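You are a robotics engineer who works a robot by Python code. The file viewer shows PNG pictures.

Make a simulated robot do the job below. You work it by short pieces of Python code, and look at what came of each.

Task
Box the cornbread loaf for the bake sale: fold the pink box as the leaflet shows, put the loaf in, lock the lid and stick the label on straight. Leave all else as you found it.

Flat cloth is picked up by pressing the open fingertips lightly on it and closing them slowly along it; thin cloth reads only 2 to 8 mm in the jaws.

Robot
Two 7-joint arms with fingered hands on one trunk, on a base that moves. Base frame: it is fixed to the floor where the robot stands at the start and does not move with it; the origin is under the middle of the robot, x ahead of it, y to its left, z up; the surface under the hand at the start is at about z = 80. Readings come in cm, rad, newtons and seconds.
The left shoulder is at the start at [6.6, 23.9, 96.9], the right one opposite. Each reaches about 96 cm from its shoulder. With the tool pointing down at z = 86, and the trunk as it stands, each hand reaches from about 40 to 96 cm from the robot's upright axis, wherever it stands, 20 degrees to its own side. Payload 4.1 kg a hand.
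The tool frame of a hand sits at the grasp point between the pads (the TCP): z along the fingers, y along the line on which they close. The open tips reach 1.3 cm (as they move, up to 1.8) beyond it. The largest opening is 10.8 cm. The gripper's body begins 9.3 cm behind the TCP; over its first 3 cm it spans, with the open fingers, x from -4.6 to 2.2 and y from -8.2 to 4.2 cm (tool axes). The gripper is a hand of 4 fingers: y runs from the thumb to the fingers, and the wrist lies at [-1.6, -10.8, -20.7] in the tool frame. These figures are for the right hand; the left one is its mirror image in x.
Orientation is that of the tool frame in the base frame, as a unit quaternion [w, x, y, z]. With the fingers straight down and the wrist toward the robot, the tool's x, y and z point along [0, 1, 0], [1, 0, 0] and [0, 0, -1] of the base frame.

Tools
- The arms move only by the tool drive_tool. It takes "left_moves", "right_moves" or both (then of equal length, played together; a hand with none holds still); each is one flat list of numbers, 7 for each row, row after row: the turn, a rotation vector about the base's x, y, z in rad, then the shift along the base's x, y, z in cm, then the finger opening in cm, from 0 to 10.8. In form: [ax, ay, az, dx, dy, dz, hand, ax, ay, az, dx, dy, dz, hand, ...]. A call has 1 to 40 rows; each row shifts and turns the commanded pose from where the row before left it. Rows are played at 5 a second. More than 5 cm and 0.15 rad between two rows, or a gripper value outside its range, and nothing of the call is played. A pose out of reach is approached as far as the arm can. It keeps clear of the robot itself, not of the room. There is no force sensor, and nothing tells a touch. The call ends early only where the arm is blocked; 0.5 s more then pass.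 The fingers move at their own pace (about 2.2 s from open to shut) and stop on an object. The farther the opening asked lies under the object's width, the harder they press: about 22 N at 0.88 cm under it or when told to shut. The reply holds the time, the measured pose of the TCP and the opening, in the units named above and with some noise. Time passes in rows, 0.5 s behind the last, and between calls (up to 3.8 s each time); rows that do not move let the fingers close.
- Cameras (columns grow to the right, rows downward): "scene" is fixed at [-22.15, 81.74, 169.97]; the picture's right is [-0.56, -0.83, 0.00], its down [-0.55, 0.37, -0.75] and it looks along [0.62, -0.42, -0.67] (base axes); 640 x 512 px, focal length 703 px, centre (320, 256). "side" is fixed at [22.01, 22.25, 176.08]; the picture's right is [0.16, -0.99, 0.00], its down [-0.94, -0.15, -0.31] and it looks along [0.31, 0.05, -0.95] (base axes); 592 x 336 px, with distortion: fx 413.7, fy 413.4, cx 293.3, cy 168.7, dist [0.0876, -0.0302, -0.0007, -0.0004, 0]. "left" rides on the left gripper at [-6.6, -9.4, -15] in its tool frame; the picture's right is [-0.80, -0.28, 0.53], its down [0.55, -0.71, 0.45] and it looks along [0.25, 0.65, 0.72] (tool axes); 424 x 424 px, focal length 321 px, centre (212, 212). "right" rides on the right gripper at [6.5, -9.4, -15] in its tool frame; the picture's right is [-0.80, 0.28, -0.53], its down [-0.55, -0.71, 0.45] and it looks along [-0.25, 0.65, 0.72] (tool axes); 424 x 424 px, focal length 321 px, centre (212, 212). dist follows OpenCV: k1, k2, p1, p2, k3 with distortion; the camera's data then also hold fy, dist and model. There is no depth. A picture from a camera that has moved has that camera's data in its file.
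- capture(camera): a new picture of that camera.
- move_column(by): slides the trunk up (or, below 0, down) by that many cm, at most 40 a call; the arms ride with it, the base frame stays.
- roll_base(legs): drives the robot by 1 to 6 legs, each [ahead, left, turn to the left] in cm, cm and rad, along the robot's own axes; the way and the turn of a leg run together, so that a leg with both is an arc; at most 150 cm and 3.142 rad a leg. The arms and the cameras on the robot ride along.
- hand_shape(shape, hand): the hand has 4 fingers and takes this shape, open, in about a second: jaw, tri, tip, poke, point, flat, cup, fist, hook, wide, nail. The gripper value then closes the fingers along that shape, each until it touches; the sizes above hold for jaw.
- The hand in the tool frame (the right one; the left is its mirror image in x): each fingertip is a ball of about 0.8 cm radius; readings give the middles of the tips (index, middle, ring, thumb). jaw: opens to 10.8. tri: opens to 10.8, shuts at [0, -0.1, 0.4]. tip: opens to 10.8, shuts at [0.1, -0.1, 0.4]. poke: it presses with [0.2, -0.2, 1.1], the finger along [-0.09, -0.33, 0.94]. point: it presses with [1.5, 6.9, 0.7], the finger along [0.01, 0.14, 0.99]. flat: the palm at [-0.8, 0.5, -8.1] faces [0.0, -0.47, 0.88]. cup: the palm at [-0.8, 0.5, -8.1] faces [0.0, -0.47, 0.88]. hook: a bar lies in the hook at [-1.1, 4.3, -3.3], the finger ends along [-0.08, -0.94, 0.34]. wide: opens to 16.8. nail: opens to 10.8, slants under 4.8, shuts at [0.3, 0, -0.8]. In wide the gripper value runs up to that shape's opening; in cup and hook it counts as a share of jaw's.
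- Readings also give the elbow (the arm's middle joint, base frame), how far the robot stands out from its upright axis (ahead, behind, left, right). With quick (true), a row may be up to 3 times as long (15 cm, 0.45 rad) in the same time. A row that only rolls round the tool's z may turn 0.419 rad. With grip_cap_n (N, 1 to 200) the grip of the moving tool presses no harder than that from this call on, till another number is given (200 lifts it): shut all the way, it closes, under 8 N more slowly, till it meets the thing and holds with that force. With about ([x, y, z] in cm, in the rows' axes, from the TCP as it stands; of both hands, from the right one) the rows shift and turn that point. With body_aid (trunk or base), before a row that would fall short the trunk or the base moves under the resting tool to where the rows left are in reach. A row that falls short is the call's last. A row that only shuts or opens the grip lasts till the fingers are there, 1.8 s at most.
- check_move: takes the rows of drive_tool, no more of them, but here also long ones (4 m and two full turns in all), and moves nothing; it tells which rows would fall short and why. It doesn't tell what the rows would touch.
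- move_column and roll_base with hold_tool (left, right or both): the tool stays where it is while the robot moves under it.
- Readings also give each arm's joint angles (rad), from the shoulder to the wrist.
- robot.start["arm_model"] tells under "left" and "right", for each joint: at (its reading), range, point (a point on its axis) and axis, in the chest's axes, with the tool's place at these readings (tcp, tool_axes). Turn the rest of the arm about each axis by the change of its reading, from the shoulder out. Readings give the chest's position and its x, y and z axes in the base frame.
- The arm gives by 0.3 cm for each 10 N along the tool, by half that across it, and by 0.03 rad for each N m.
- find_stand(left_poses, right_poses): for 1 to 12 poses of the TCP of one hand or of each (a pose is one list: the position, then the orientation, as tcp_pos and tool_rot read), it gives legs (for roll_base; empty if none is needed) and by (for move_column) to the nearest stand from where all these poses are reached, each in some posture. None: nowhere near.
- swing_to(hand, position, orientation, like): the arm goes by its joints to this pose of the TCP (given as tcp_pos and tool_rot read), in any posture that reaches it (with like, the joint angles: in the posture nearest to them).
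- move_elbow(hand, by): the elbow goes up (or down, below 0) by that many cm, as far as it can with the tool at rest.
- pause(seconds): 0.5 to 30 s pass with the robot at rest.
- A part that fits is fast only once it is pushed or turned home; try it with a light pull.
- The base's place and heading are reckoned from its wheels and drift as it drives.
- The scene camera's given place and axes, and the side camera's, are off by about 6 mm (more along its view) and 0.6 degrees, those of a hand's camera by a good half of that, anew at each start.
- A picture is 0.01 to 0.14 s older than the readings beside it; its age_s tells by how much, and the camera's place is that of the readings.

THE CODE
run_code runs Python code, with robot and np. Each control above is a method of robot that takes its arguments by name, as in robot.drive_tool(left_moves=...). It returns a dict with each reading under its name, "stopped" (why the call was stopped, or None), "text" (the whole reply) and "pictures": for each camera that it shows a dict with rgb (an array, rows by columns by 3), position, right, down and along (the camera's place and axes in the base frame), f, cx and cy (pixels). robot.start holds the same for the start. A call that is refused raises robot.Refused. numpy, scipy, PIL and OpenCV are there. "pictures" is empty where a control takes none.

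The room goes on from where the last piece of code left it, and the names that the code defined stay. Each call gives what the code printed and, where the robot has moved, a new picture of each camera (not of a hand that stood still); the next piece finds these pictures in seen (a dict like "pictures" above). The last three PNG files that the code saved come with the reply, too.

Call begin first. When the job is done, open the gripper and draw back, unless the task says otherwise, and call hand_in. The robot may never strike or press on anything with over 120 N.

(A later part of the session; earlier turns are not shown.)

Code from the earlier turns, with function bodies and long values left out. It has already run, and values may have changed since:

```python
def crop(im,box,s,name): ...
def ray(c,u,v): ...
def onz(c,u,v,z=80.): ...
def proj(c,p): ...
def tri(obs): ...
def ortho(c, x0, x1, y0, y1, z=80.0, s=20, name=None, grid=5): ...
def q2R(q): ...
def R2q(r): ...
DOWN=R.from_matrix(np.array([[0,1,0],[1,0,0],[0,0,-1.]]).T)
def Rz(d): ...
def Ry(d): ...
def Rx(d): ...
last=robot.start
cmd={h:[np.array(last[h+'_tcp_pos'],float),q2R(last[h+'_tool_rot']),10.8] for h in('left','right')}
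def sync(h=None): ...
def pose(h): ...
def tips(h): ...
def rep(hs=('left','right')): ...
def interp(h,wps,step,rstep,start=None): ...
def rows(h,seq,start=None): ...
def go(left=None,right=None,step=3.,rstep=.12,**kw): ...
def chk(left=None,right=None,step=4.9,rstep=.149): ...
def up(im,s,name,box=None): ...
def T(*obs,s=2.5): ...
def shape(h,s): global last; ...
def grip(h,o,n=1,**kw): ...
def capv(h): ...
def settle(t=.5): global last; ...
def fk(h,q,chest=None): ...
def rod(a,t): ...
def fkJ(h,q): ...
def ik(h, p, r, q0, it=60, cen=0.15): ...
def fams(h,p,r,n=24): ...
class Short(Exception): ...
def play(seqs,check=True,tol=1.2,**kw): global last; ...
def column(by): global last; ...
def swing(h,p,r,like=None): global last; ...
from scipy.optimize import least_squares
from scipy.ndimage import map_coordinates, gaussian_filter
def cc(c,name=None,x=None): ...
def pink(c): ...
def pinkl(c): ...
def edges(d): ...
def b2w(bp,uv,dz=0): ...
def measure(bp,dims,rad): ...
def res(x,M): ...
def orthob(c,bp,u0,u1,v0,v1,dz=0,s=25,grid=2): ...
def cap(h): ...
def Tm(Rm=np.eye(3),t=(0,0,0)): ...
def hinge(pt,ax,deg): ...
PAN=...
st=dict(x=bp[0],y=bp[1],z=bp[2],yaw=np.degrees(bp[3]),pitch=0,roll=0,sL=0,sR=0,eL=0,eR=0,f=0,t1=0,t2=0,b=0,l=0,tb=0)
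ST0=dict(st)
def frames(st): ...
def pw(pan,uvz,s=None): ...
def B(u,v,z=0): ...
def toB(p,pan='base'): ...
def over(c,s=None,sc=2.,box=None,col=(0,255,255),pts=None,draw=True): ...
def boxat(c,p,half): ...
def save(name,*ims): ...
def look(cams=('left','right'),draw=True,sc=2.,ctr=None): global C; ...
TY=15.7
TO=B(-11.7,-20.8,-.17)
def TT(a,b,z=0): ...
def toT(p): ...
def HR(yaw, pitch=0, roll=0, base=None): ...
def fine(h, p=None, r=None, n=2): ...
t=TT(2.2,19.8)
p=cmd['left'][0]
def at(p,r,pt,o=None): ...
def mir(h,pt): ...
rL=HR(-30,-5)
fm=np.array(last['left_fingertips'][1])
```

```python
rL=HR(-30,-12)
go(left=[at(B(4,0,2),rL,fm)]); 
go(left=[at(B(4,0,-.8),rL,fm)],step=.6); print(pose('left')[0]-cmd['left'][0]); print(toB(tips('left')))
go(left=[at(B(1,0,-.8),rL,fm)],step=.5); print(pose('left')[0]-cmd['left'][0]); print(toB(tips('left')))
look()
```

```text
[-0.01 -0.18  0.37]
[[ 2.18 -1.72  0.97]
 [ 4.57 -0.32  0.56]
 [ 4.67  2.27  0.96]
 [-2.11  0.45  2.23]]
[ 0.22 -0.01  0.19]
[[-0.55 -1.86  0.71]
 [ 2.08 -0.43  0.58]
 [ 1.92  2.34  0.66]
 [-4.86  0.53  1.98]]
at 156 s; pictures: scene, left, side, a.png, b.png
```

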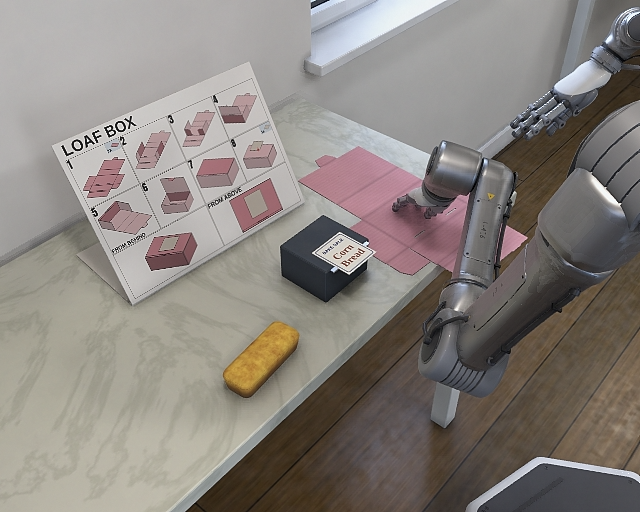

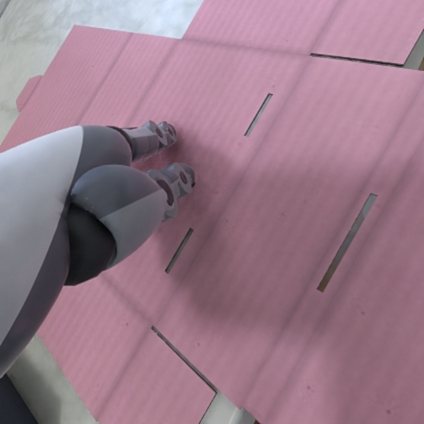

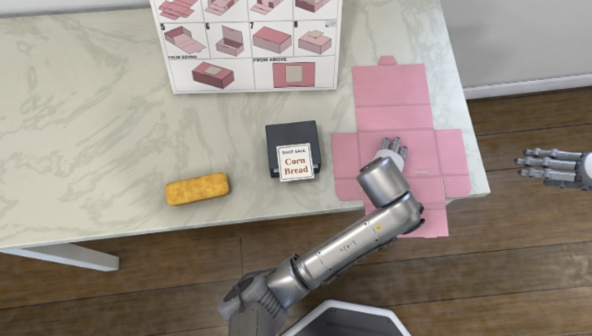

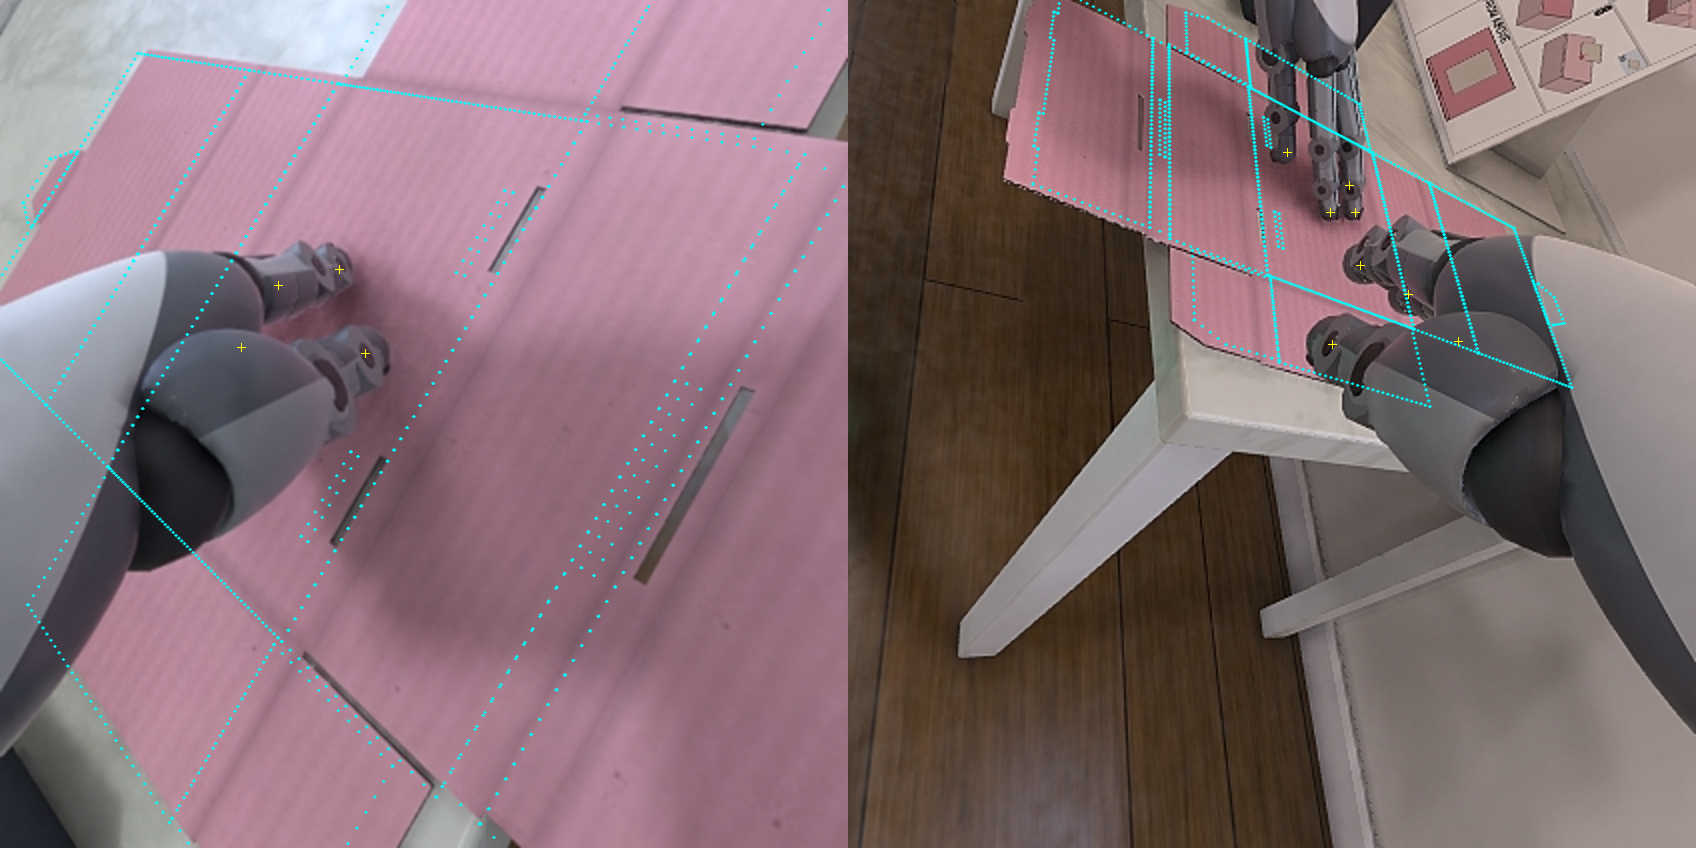

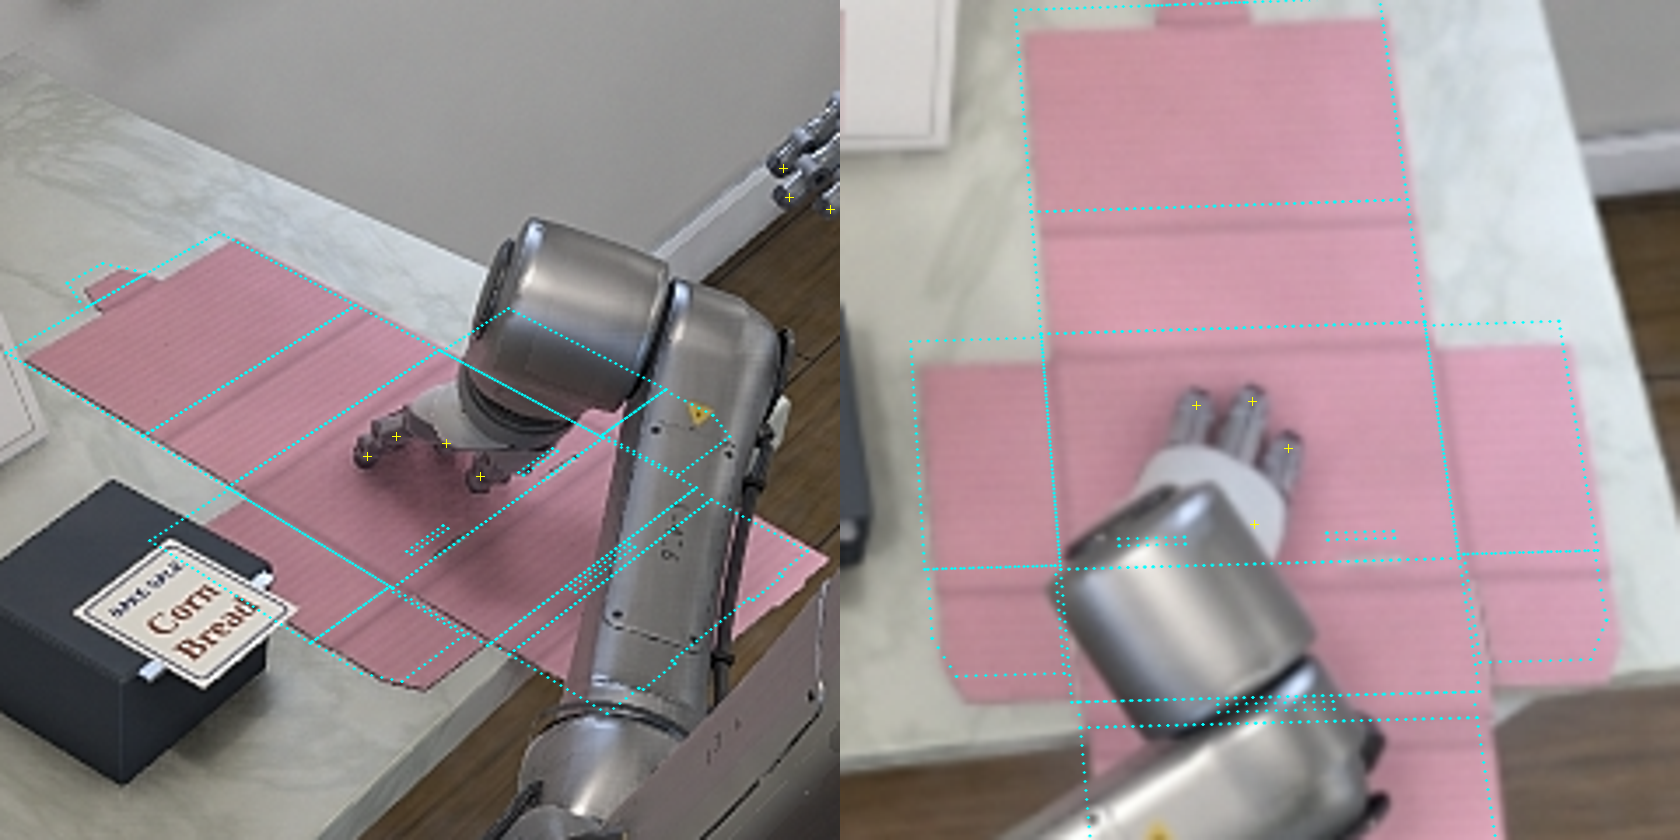

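```python
from matplotlib.path import Path
PP={n:Path(np.array(p)) for n,p in PAN.items()}
def hits(F,o,Pts,skip=None,behind=False,eps=.25):
    # does the ray o->P meet a panel in front of P (or anywhere if behind)
    out=np.zeros(len(Pts),bool)
    for n,M in F.items():
        if n==skip: continue
        ol=(o-M[:3,3])@M[:3,:3]; pl=(Pts-M[:3,3])@M[:3,:3]; d=pl-ol
        with np.errstate(all='ignore'): t=-ol[2]/d[:,2]
        q=ol[:2]+d[:,:2]*t[:,None]; L=np.linalg.norm(d,axis=1)
        out|=PP[n].contains_points(np.nan_to_num(q,nan=1e3,posinf=1e3,neginf=1e3))&(t>0)&(behind|(t<1-eps/L))
    return out
SAMP=[]
for n,poly in PAN.items():
    poly=np.array(poly,float)
    for a,b in zip(poly,np.roll(poly,-1,0)):
        L=np.linalg.norm(b-a)
        if L<1: continue
        tg=(b-a)/L; nn=np.array([tg[1],-tg[0]])
        if PP[n].contains_point((a+b)/2+nn*.05): nn=-nn
        for t in np.linspace(.4,L-.4,max(2,int(L/.7))): SAMP.append((n,a+tg*t,tg,nn))
SP={n:[np.array([s[k] for s in SAMP if s[0]==n]) for k in(1,2,3)] for n in PAN}
def emeas(cams,s,rad,pans=None,inner=False):
    F=frames(s); M=[]
    for ci,c in enumerate(cams):
        pk=gaussian_filter(pinkl(c),.6); H,W=pk.shape; o=c['position']; gr=gaussian_filter(c['rgb'].astype(float).mean(2),.6)
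        for n in (pans or PAN):
            m,tg,nn=SP[n]; P0=pw(n,m,s); ok=((P0-o)@c['along']>3)&~hits(F,o,P0,n)
            p0=proj(c,P0); t2=proj(c,pw(n,m+tg*.2,s))-p0; n2=np.stack([t2[:,1],-t2[:,0]],1); n2/=np.linalg.norm(n2,axis=1)[:,None]+1e-9
            n2*=np.sign((n2*(proj(c,pw(n,m+nn*.2,s))-p0)).sum(1))[:,None]
            dist=(P0-o)@c['along']; Pout=P0+(n2[:,:1]*c['right']+n2[:,1:]*c['down'])*(dist/c['f']*3)[:,None]
            sil=~hits(F,o,Pout,None,True)
            for i in np.where(ok)[0]:
                if not(3<p0[i,0]<W-3 and 3<p0[i,1]<H-3): continue
                ss=np.arange(-rad-2,rad+2.01,.25); xy=p0[i]+ss[:,None]*n2[i]
                if xy.min()<1 or xy[:,0].max()>W-1 or xy[:,1].max()>H-1: continue
                v=map_coordinates(pk,[xy[:,1]-.5,xy[:,0]-.5],order=1)
                if sil[i]:
                    hi,lo=v[:4].mean(),v[-4:].mean()
                    if hi<32 or lo>hi-22 or lo>35: continue
                    k=np.where((v[:-1]>(hi+lo)/2)&(v[1:]<=(hi+lo)/2))[0]
                    if len(k)!=1: continue
                    k=k[0]; s0=ss[k]+.25*(v[k]-(hi+lo)/2)/(v[k]-v[k+1])
                elif inner:
                    if v.min()<22: continue
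                    g=map_coordinates(gr,[xy[:,1]-.5,xy[:,0]-.5],order=1); d=np.abs(g[8:]-g[:-8]); k=d.argmax()
                    if d[k]<12 or k in(0,len(d)-1): continue
                    s0=ss[k+4]
                else: continue
                M.append((ci,n,m[i],p0[i]+s0*n2[i],n2[i]))
    return M
def fit(cams,keys,rads=(10,5,3),pans=None,inner=False,pts=(),quiet=False):
    # pts: (cam,panel,(u,v),(col,row))
    x=np.array([st[k] for k in keys],float); x0=x.copy()
    for rad in (rads or [None]):
        s=dict(st,**dict(zip(keys,x))); M=emeas(cams,s,rad,pans,inner) if rad else []; G={}
        for m in M: G.setdefault((m[0],m[1]),[]).append(m[2:])
        G={k:[np.array([e[j] for e in v]) for j in range(3)] for k,v in G.items()}
        def f(x):
            s=dict(st,**dict(zip(keys,x))); F=frames(s); o=[(x-x0)*.01]
            for (ci,n),(m,p,nn) in G.items():
                o.append(((proj(cams[ci],m@F[n][:3,:2].T+F[n][:3,3])-p)*nn).sum(1))
            for c,n,uv,px in pts: o.append(3*(proj(c,pw(n,uv,s))[0]-px))
            return np.concatenate(o)
        r=least_squares(f,x,loss='cauchy' if rad else 'soft_l1',f_scale=max(1,(rad or 9)/3)); x=r.x
    st.update(zip(keys,map(float,x)))
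    if not quiet: print('fit n',len(M),'med %.2f'%np.median(np.abs(r.fun[len(keys):])),{k:round(st[k],2) for k in keys},'table',toT(B(0,0))[:2])
def show(cams=('left','right'),draw=True,sc=2.,ctr=None):
    ctr=B(0,0,3) if ctr is None else ctr
    tp=np.vstack([tips('left'),tips('right')]) if draw else None
    if cams: save('a.png',*[over(C[k],sc=sc,pts=tp,draw=draw) for k in cams])
    save('b.png',over(C['scene'],sc=3.5,box=boxat(C['scene'],ctr,120),pts=tp,draw=draw),over(C['side'],sc=5,box=boxat(C['side'],ctr,84),pts=tp,draw=draw))
def grab():
    global C
    C={k:cap(k) for k in('left','right','scene','side')}; return list(C.values())
fit([C['side'],C['scene']],['x','y','yaw'])
p_=cmd['left'][0]; go(left=[(p_+[0,0,3],None)])
rL=HR(-20,2)
go(left=[at(B(7,0,2.5),rL,fm)]); 
go(left=[at(B(7,0,-.4),rL,fm)],step=.6); print(pose('left')[0]-cmd['left'][0]); print(toB(tips('left')))
go(left=[at(B(3,0,-.4),rL,fm)],step=.5); print(pose('left')[0]-cmd['left'][0]); print(toB(tips('left')))
grab(); fit([C['side'],C['scene']],['x','y','yaw'],(20,10,5,3)); show()
```

```text
Traceback (most recent call last):
  File "code20", line 2, in <module>
    from matplotlib.path import Path
ModuleNotFoundError: No module named 'matplotlib'
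at 156 s; pictures: none, as the robot has not moved
```

```python
class Path:
    def __init__(s,p): s.p=np.array(p,float)
    def contains_points(s,q):
        q=np.atleast_2d(q); ins=np.zeros(len(q),bool)
        for a,b in zip(s.p,np.roll(s.p,-1,0)):
            if a[1]==b[1]: continue
            ins^=((a[1]>q[:,1])!=(b[1]>q[:,1]))&(q[:,0]<(b[0]-a[0])*(q[:,1]-a[1])/(b[1]-a[1])+a[0])
        return ins
    def contains_point(s,q): return s.contains_points(q)[0]
PP={n:Path(np.array(p)) for n,p in PAN.items()}
def hits(F,o,Pts,skip=None,behind=False,eps=.25):
    out=np.zeros(len(Pts),bool)
    for n,M in F.items():
        if n==skip: continue
        ol=(o-M[:3,3])@M[:3,:3]; pl=(Pts-M[:3,3])@M[:3,:3]; d=pl-ol
        with np.errstate(all='ignore'): t=-ol[2]/d[:,2]
        q=ol[:2]+d[:,:2]*t[:,None]; L=np.linalg.norm(d,axis=1)
        out|=PP[n].contains_points(np.nan_to_num(q,nan=1e3,posinf=1e3,neginf=1e3))&(t>0)&(behind|(t<1-eps/L))
    return out
SAMP=[]
for n,poly in PAN.items():
    poly=np.array(poly,float)
    for a,b in zip(poly,np.roll(poly,-1,0)):
        L=np.linalg.norm(b-a)
        if L<1: continue
        tg=(b-a)/L; nn=np.array([tg[1],-tg[0]])
        if PP[n].contains_point((a+b)/2+nn*.05): nn=-nn
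        for t in np.linspace(.4,L-.4,max(2,int(L/.7))): SAMP.append((n,a+tg*t,tg,nn))
SP={n:[np.array([s[k] for s in SAMP if s[0]==n]) for k in(1,2,3)] for n in PAN}
def emeas(cams,s,rad,pans=None,inner=False):
    F=frames(s); M=[]
    for ci,c in enumerate(cams):
        pk=gaussian_filter(pinkl(c),.6); H,W=pk.shape; o=c['position']; gr=gaussian_filter(c['rgb'].astype(float).mean(2),.6)
        for n in (pans or PAN):
            m,tg,nn=SP[n]; P0=pw(n,m,s); ok=((P0-o)@c['along']>3)&~hits(F,o,P0,n)
            p0=proj(c,P0); t2=proj(c,pw(n,m+tg*.2,s))-p0; n2=np.stack([t2[:,1],-t2[:,0]],1); n2/=np.linalg.norm(n2,axis=1)[:,None]+1e-9
            n2*=np.sign((n2*(proj(c,pw(n,m+nn*.2,s))-p0)).sum(1))[:,None]
            dist=(P0-o)@c['along']; Pout=P0+(n2[:,:1]*c['right']+n2[:,1:]*c['down'])*(dist/c['f']*3)[:,None]
            sil=~hits(F,o,Pout,None,True)
            for i in np.where(ok)[0]:
                if not(3<p0[i,0]<W-3 and 3<p0[i,1]<H-3): continue
                ss=np.arange(-rad-2,rad+2.01,.25); xy=p0[i]+ss[:,None]*n2[i]
                if xy.min()<1 or xy[:,0].max()>W-1 or xy[:,1].max()>H-1: continue
                v=map_coordinates(pk,[xy[:,1]-.5,xy[:,0]-.5],order=1)
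                if sil[i]:
                    hi,lo=v[:4].mean(),v[-4:].mean()
                    if hi<32 or lo>hi-22 or lo>35: continue
                    k=np.where((v[:-1]>(hi+lo)/2)&(v[1:]<=(hi+lo)/2))[0]
                    if len(k)!=1: continue
                    k=k[0]; s0=ss[k]+.25*(v[k]-(hi+lo)/2)/(v[k]-v[k+1])
                elif inner:
                    if v.min()<22: continue
                    g=map_coordinates(gr,[xy[:,1]-.5,xy[:,0]-.5],order=1); d=np.abs(g[8:]-g[:-8]); k=d.argmax()
                    if d[k]<12 or k in(0,len(d)-1): continue
                    s0=ss[k+4]
                else: continue
                M.append((ci,n,m[i],p0[i]+s0*n2[i],n2[i]))
    return M
def fit(cams,keys,rads=(10,5,3),pans=None,inner=False,pts=(),quiet=False):
    x=np.array([st[k] for k in keys],float); x0=x.copy()
    for rad in (rads or [None]):
        s=dict(st,**dict(zip(keys,x))); M=emeas(cams,s,rad,pans,inner) if rad else []; G={}
        for m in M: G.setdefault((m[0],m[1]),[]).append(m[2:])
        G={k:[np.array([e[j] for e in v]) for j in range(3)] for k,v in G.items()}
        def f(x):
            s=dict(st,**dict(zip(keys,x))); F=frames(s); o=[(x-x0)*.01]
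            for (ci,n),(m,p,nn) in G.items():
                o.append(((proj(cams[ci],m@F[n][:3,:2].T+F[n][:3,3])-p)*nn).sum(1))
            for c,n,uv,px in pts: o.append(3*(proj(c,pw(n,uv,s))[0]-px))
            return np.concatenate(o)
        r=least_squares(f,x,loss='cauchy' if rad else 'soft_l1',f_scale=max(1,(rad or 9)/3)); x=r.x
    st.update(zip(keys,map(float,x)))
    if not quiet: print('fit n',len(M),'med %.2f'%np.median(np.abs(r.fun[len(keys):])),{k:round(st[k],2) for k in keys},'table',toT(B(0,0))[:2])
def show(cams=('left','right'),draw=True,sc=2.,ctr=None):
    ctr=B(0,0,3) if ctr is None else ctr
    tp=np.vstack([tips('left'),tips('right')]) if draw else None
    if cams: save('a.png',*[over(C[k],sc=sc,pts=tp,draw=draw) for k in cams])
    save('b.png',over(C['scene'],sc=3.5,box=boxat(C['scene'],ctr,120),pts=tp,draw=draw),over(C['side'],sc=5,box=boxat(C['side'],ctr,84),pts=tp,draw=draw))
def grab():
    global C
    C={k:cap(k) for k in('left','right','scene','side')}; return list(C.values())
fit([C['side'],C['scene']],['x','y','yaw'])
p_=cmd['left'][0]; go(left=[(p_+[0,0,3],None)])
rL=HR(-20,2)
go(left=[at(B(7,0,2.5),rL,fm)]); 
go(left=[at(B(7,0,-.4),rL,fm)],step=.6); print(pose('left')[0]-cmd['left'][0]); print(toB(tips('left')))
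go(left=[at(B(3,0,-.4),rL,fm)],step=.5); print(pose('left')[0]-cmd['left'][0]); print(toB(tips('left')))
grab(); fit([C['side'],C['scene']],['x','y','yaw'],(20,10,5,3)); show()
```

```text
fit n 320 med 0.09 {'x': 61.55, 'y': 2.71, 'yaw': 11.36} table [12.01 19.5 ]
[-0.02 -0.06  0.21]
[[ 5.58 -2.06  0.95]
 [ 7.4  -0.18  0.78]
 [ 7.08  2.52  0.63]
 [ 0.65 -0.47  1.13]]
[ 0.03 -0.11  0.3 ]
[[ 1.62 -2.09  1.09]
 [ 3.41 -0.13  0.49]
 [ 3.07  2.42  0.92]
 [-3.37 -0.46  1.03]]
fit n 324 med 0.09 {'x': 58.59, 'y': 2.21, 'yaw': 11.87} table [ 9.04 19.81]
at 161 s; pictures: scene, left, side, a.png, b.png
```

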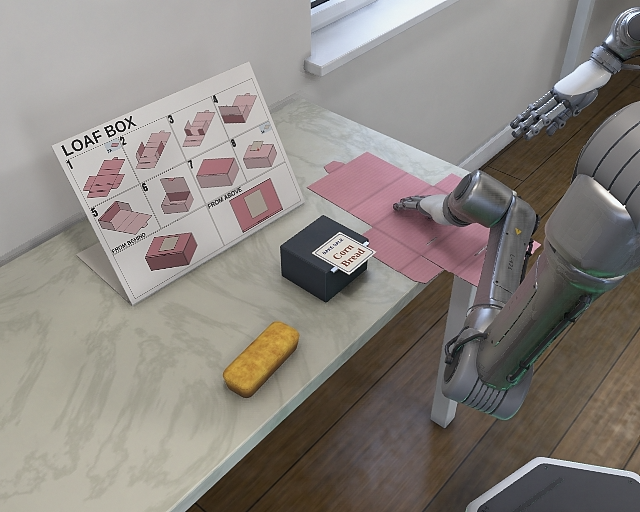

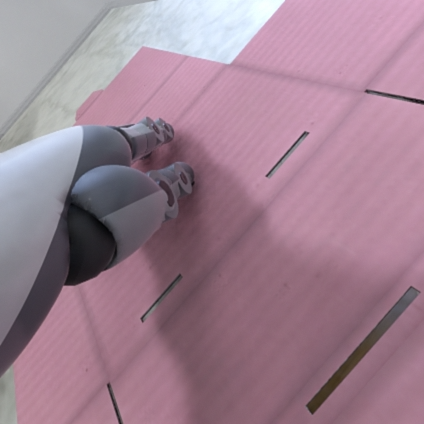

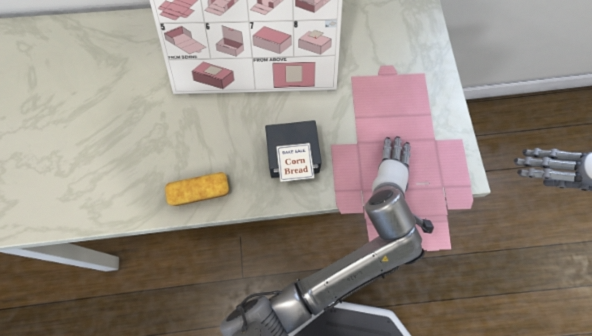

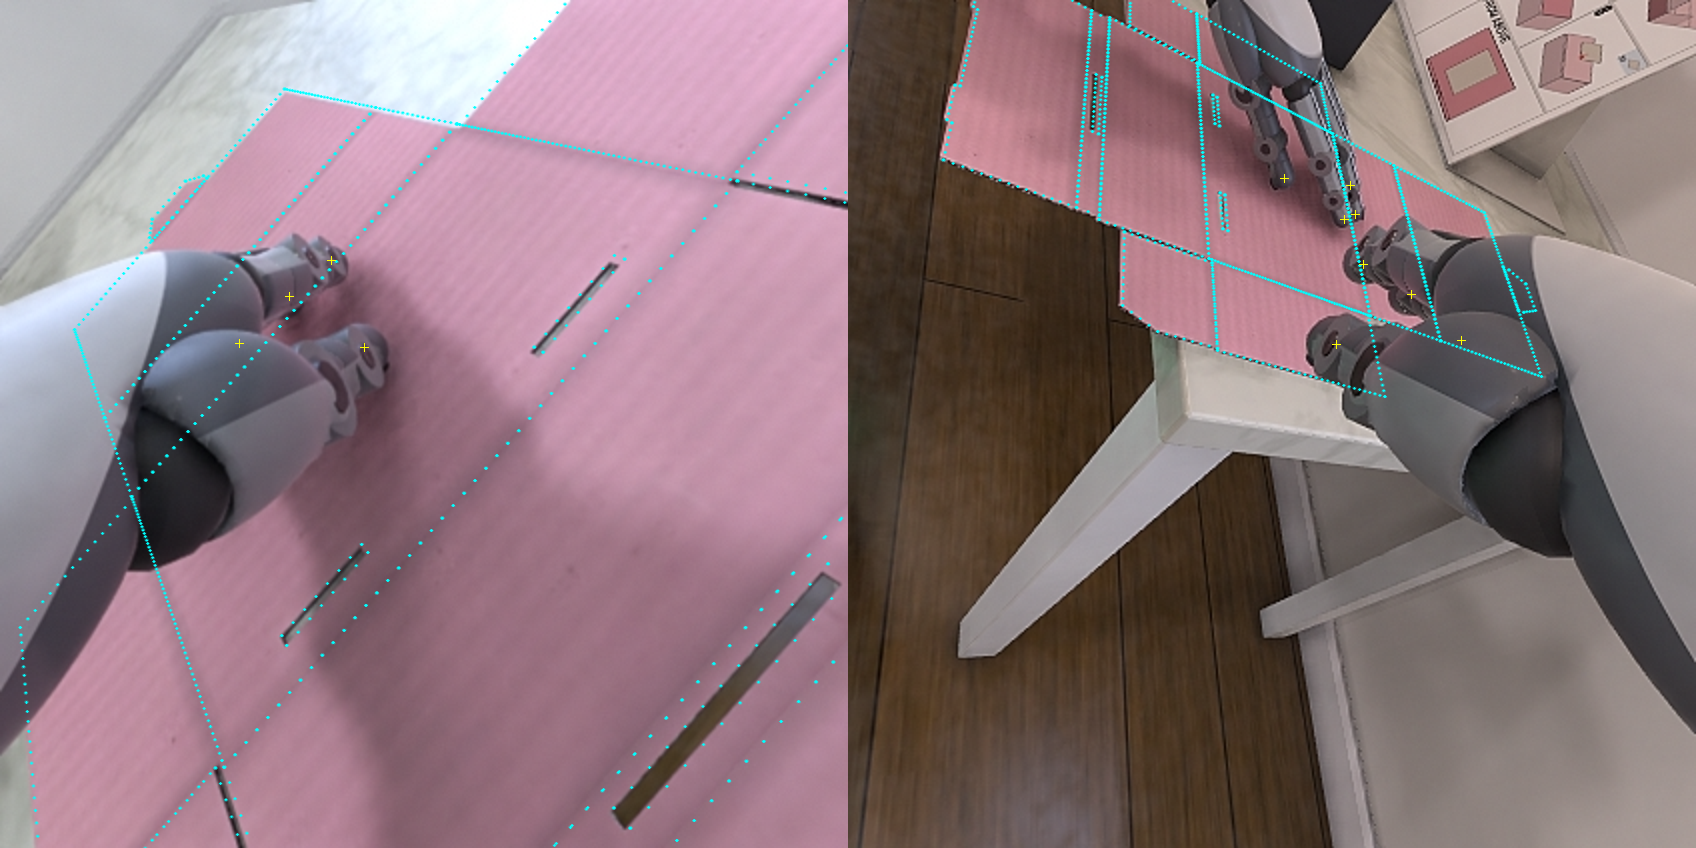

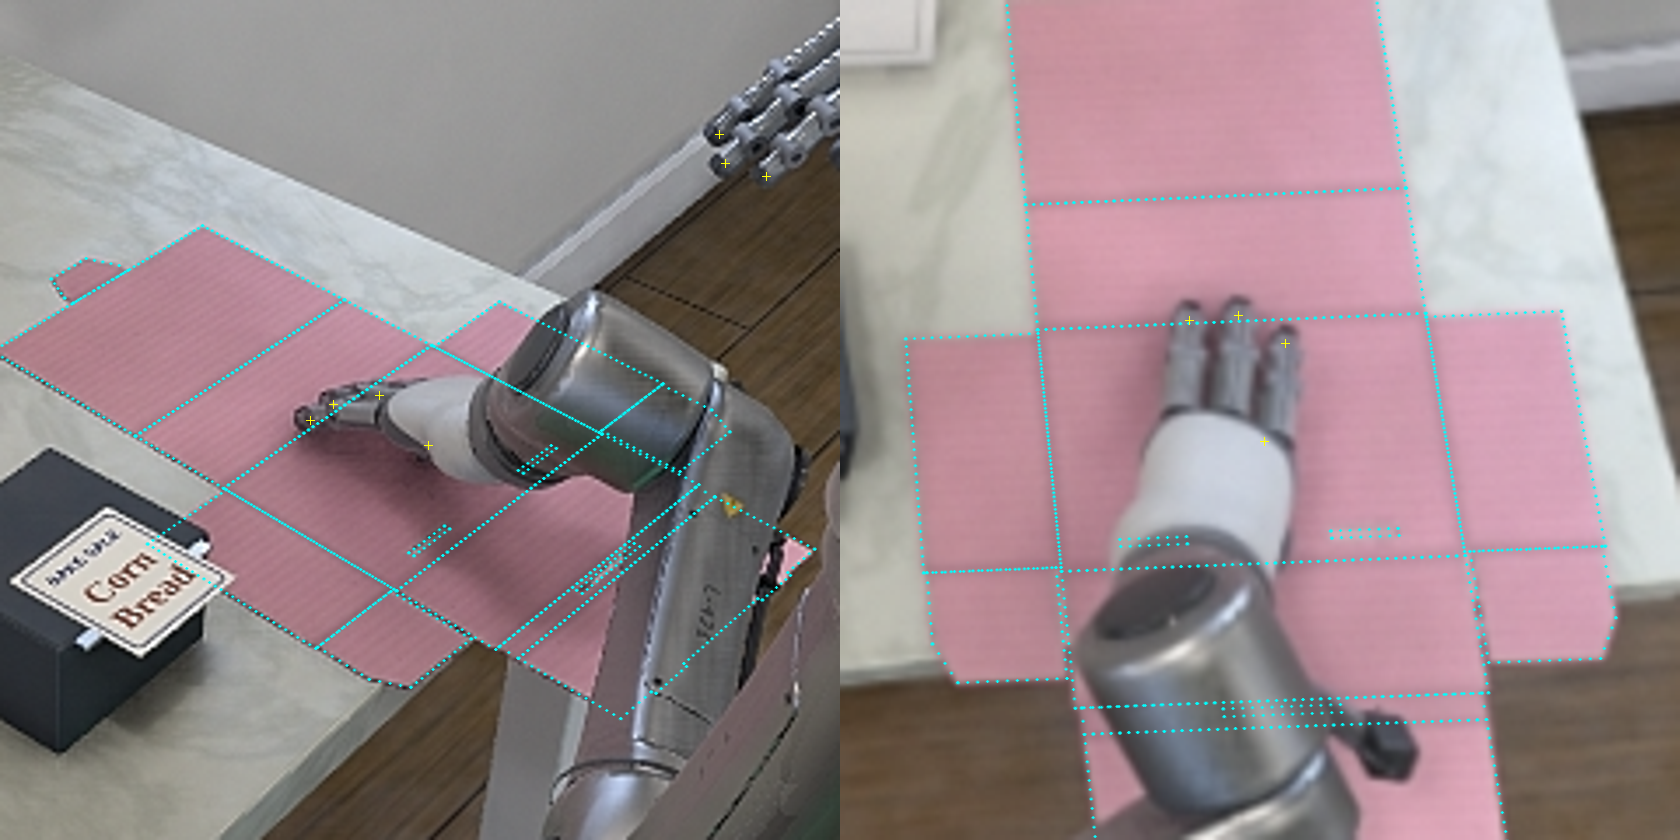

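```python
def drag(h,uv,da,db,dyaw,yawrel,z=-.4):
    f=mir(h,[-1.13,11.2,-1.79]); r=HR(yawrel,2); p0=B(uv[0],uv[1],z)
    go(**{h:[(cmd[h][0]+[0,0,2.5],None),at(p0+[0,0,2.9],r,f)]}); go(**{h:[at(p0,r,f)]},step=.7)
    c0=B(0,0); c1=c0+Rz(TY).apply([da,db,0]); p1=c1+Rz(dyaw).apply(p0-c0)
    go(**{h:[at(p1,Rz(dyaw)*r,f)]},step=.5,rstep=.03)
    st.update(x=st['x']+.8*(c1-c0)[0],y=st['y']+.8*(c1-c0)[1],yaw=st['yaw']+dyaw*.5)
    grab(); fit([C['side'],C['scene']],['x','y','yaw'],(20,10,5,3))
drag('left',(8,2),-4.5,0,3,-20)
a,b=toT(B(0,0))[:2]
drag('left',(8,1.5),2.2-a-.7,19.8-b,TY-st['yaw'],-20)
show()
```

```text
fit n 328 med 0.10 {'x': 54.56, 'y': 1.18, 'yaw': 14.47} table [ 4.88 19.91]
fit n 329 med 0.12 {'x': 51.32, 'y': 0.35, 'yaw': 15.1} table [ 1.53 19.99]
at 171 s; pictures: scene, left, side, a.png, b.png
```

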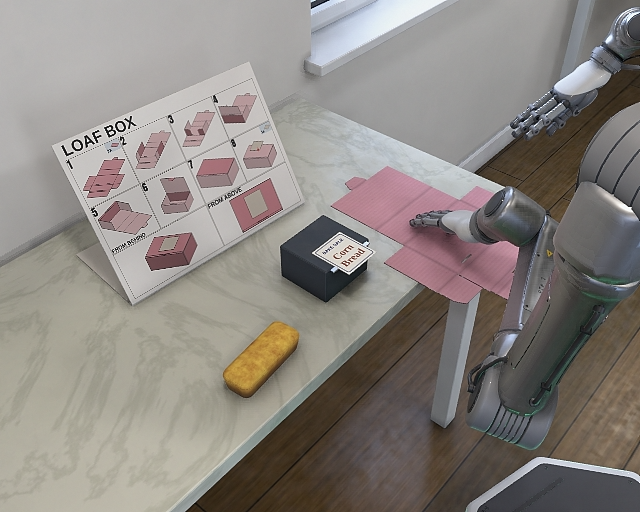

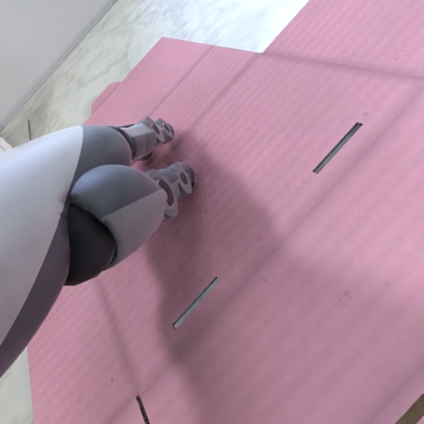

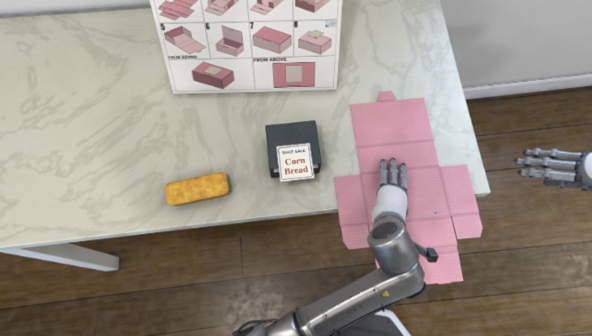

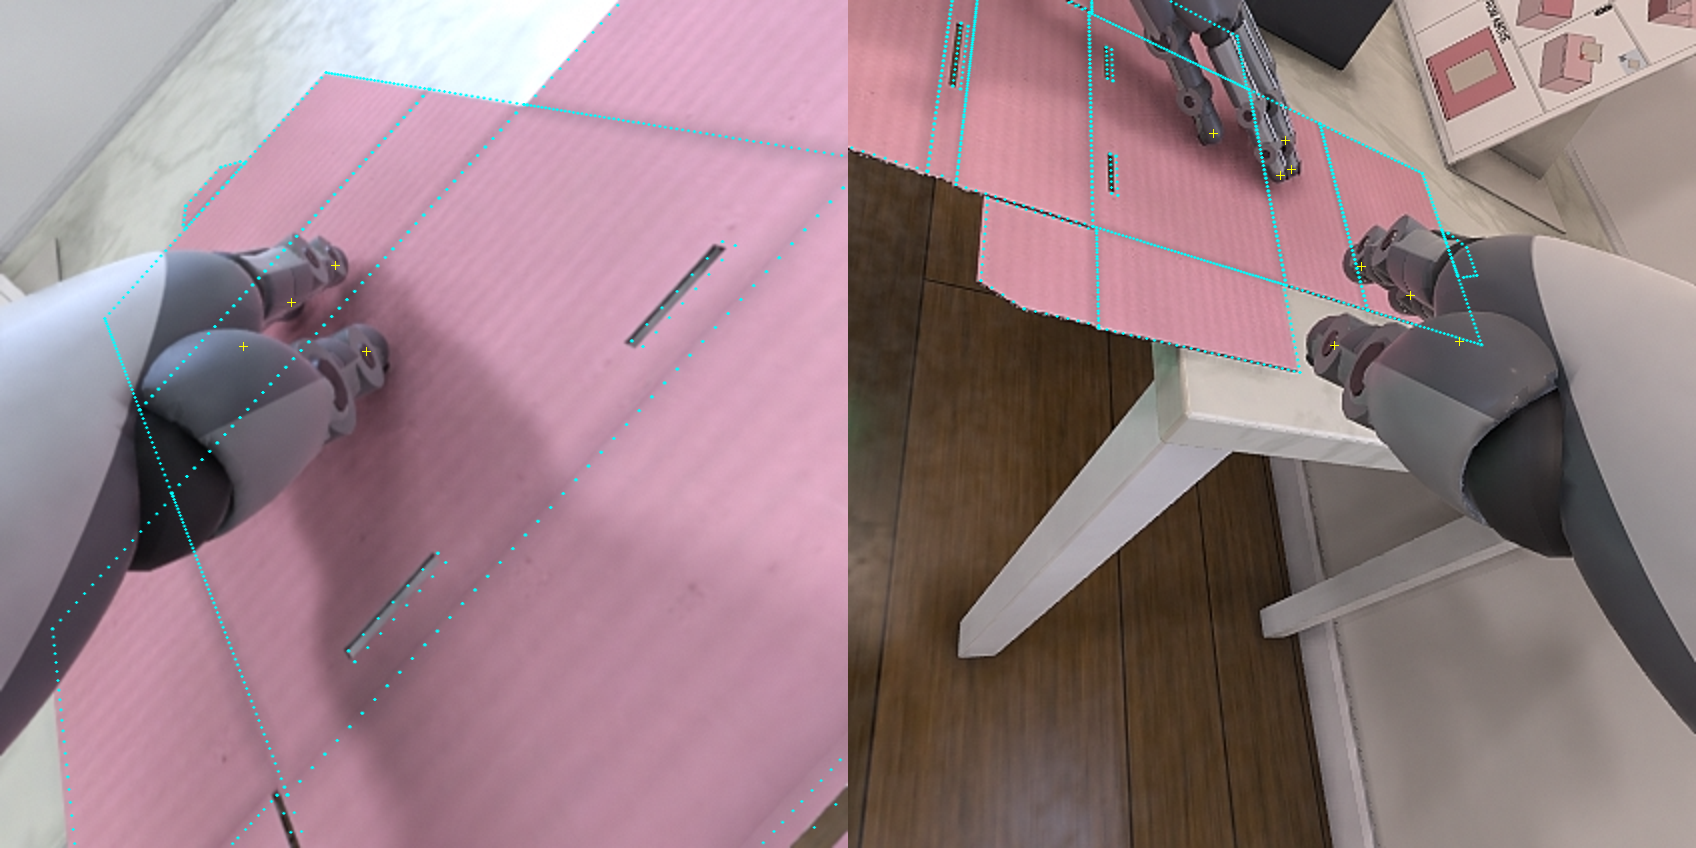

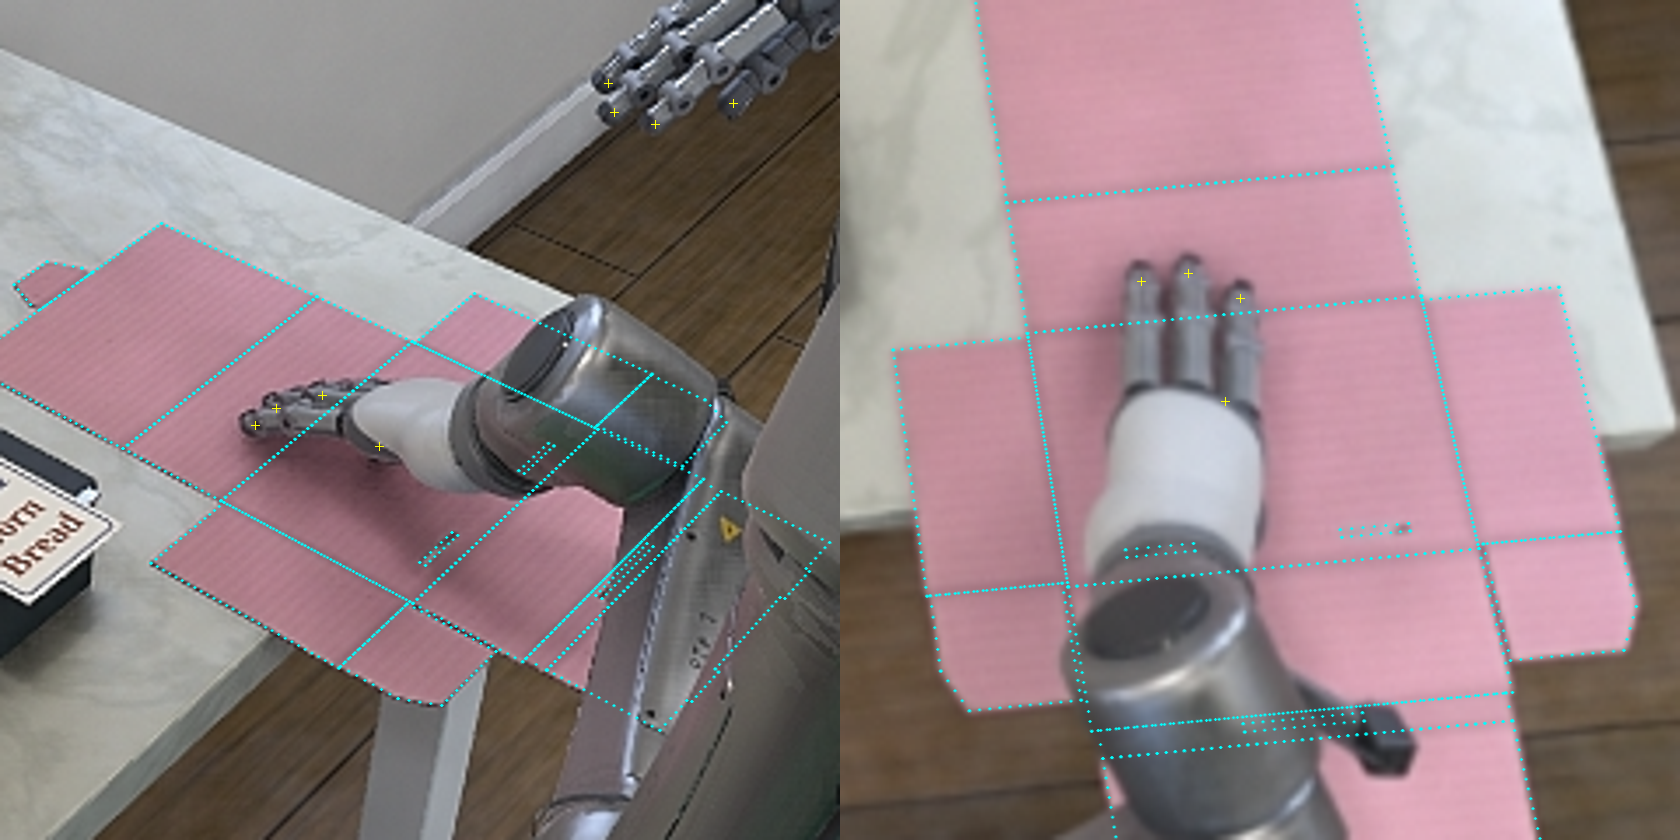

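```python
go(left=[(cmd['left'][0]+[0,0,2],None)],step=.5)
grab(); fit([C['side'],C['scene']],['x','y','yaw','f'],(5,3))
FL=np.array([1.05,11.33,-2.1]); FR=FL*[-1,1,1]
rL=HR(-80)
go(left=[(cmd['left'][0]+[0,0,7],None),at(B(-5.2,21,12),rL,FL)])
shape('right','jaw'); grip('right',4)
rR=HR(45)
go(right=[(B(2.5,-1,12),rR),(B(2.5,-1,3),rR)]); fine('right')
go(right=[(B(2.5,-1,.95),rR)],step=.5); print(toB(tips('right')),pose('right')[0]-cmd['right'][0])
go(left=[at(B(-5.2,21,3),rL,FL)]); fine('left'); print(toB(tips('left')))
grab(); fit([C['side'],C['scene']],['x','y','yaw'],(5,3)); show(); rep()
```

```text
fit n 322 med 0.11 {'x': 50.53, 'y': 0.35, 'yaw': 13.87, 'f': -1.37} table [ 0.77 20.2 ]
[[ 3.75  1.58  0.91]
 [ 5.11  0.28  0.98]
 [ 6.34 -0.86  1.37]
 [ 0.61 -3.03  1.06]] [-0.05  0.04  0.42]
[[-7.72 21.29  3.63]
 [-5.31 20.73  2.92]
 [-3.09 22.14  3.5 ]
 [-8.78 26.32  3.78]]
fit n 283 med 0.14 {'x': 50.52, 'y': 0.35, 'yaw': 13.88} table [ 0.76 20.2 ]
left pos [34.84 29.31 80.97] err [-0.06 -0.12 -0.1 ] rerr [-0.04 -0.36 -0.22] open 0.0 j [-0.04  1.27 -0.8   2.29  0.93 -0.59 -0.29]
right pos [53.15  0.05 81.51] err [-0.05  0.07  0.39] rerr [ 0.28  0.16 -0.08] open 4.2 j [ 0.7   0.61 -1.27  1.87  0.58 -0.85  0.44]
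at 188 s; pictures: scene, right, left, side, a.png, b.png
```

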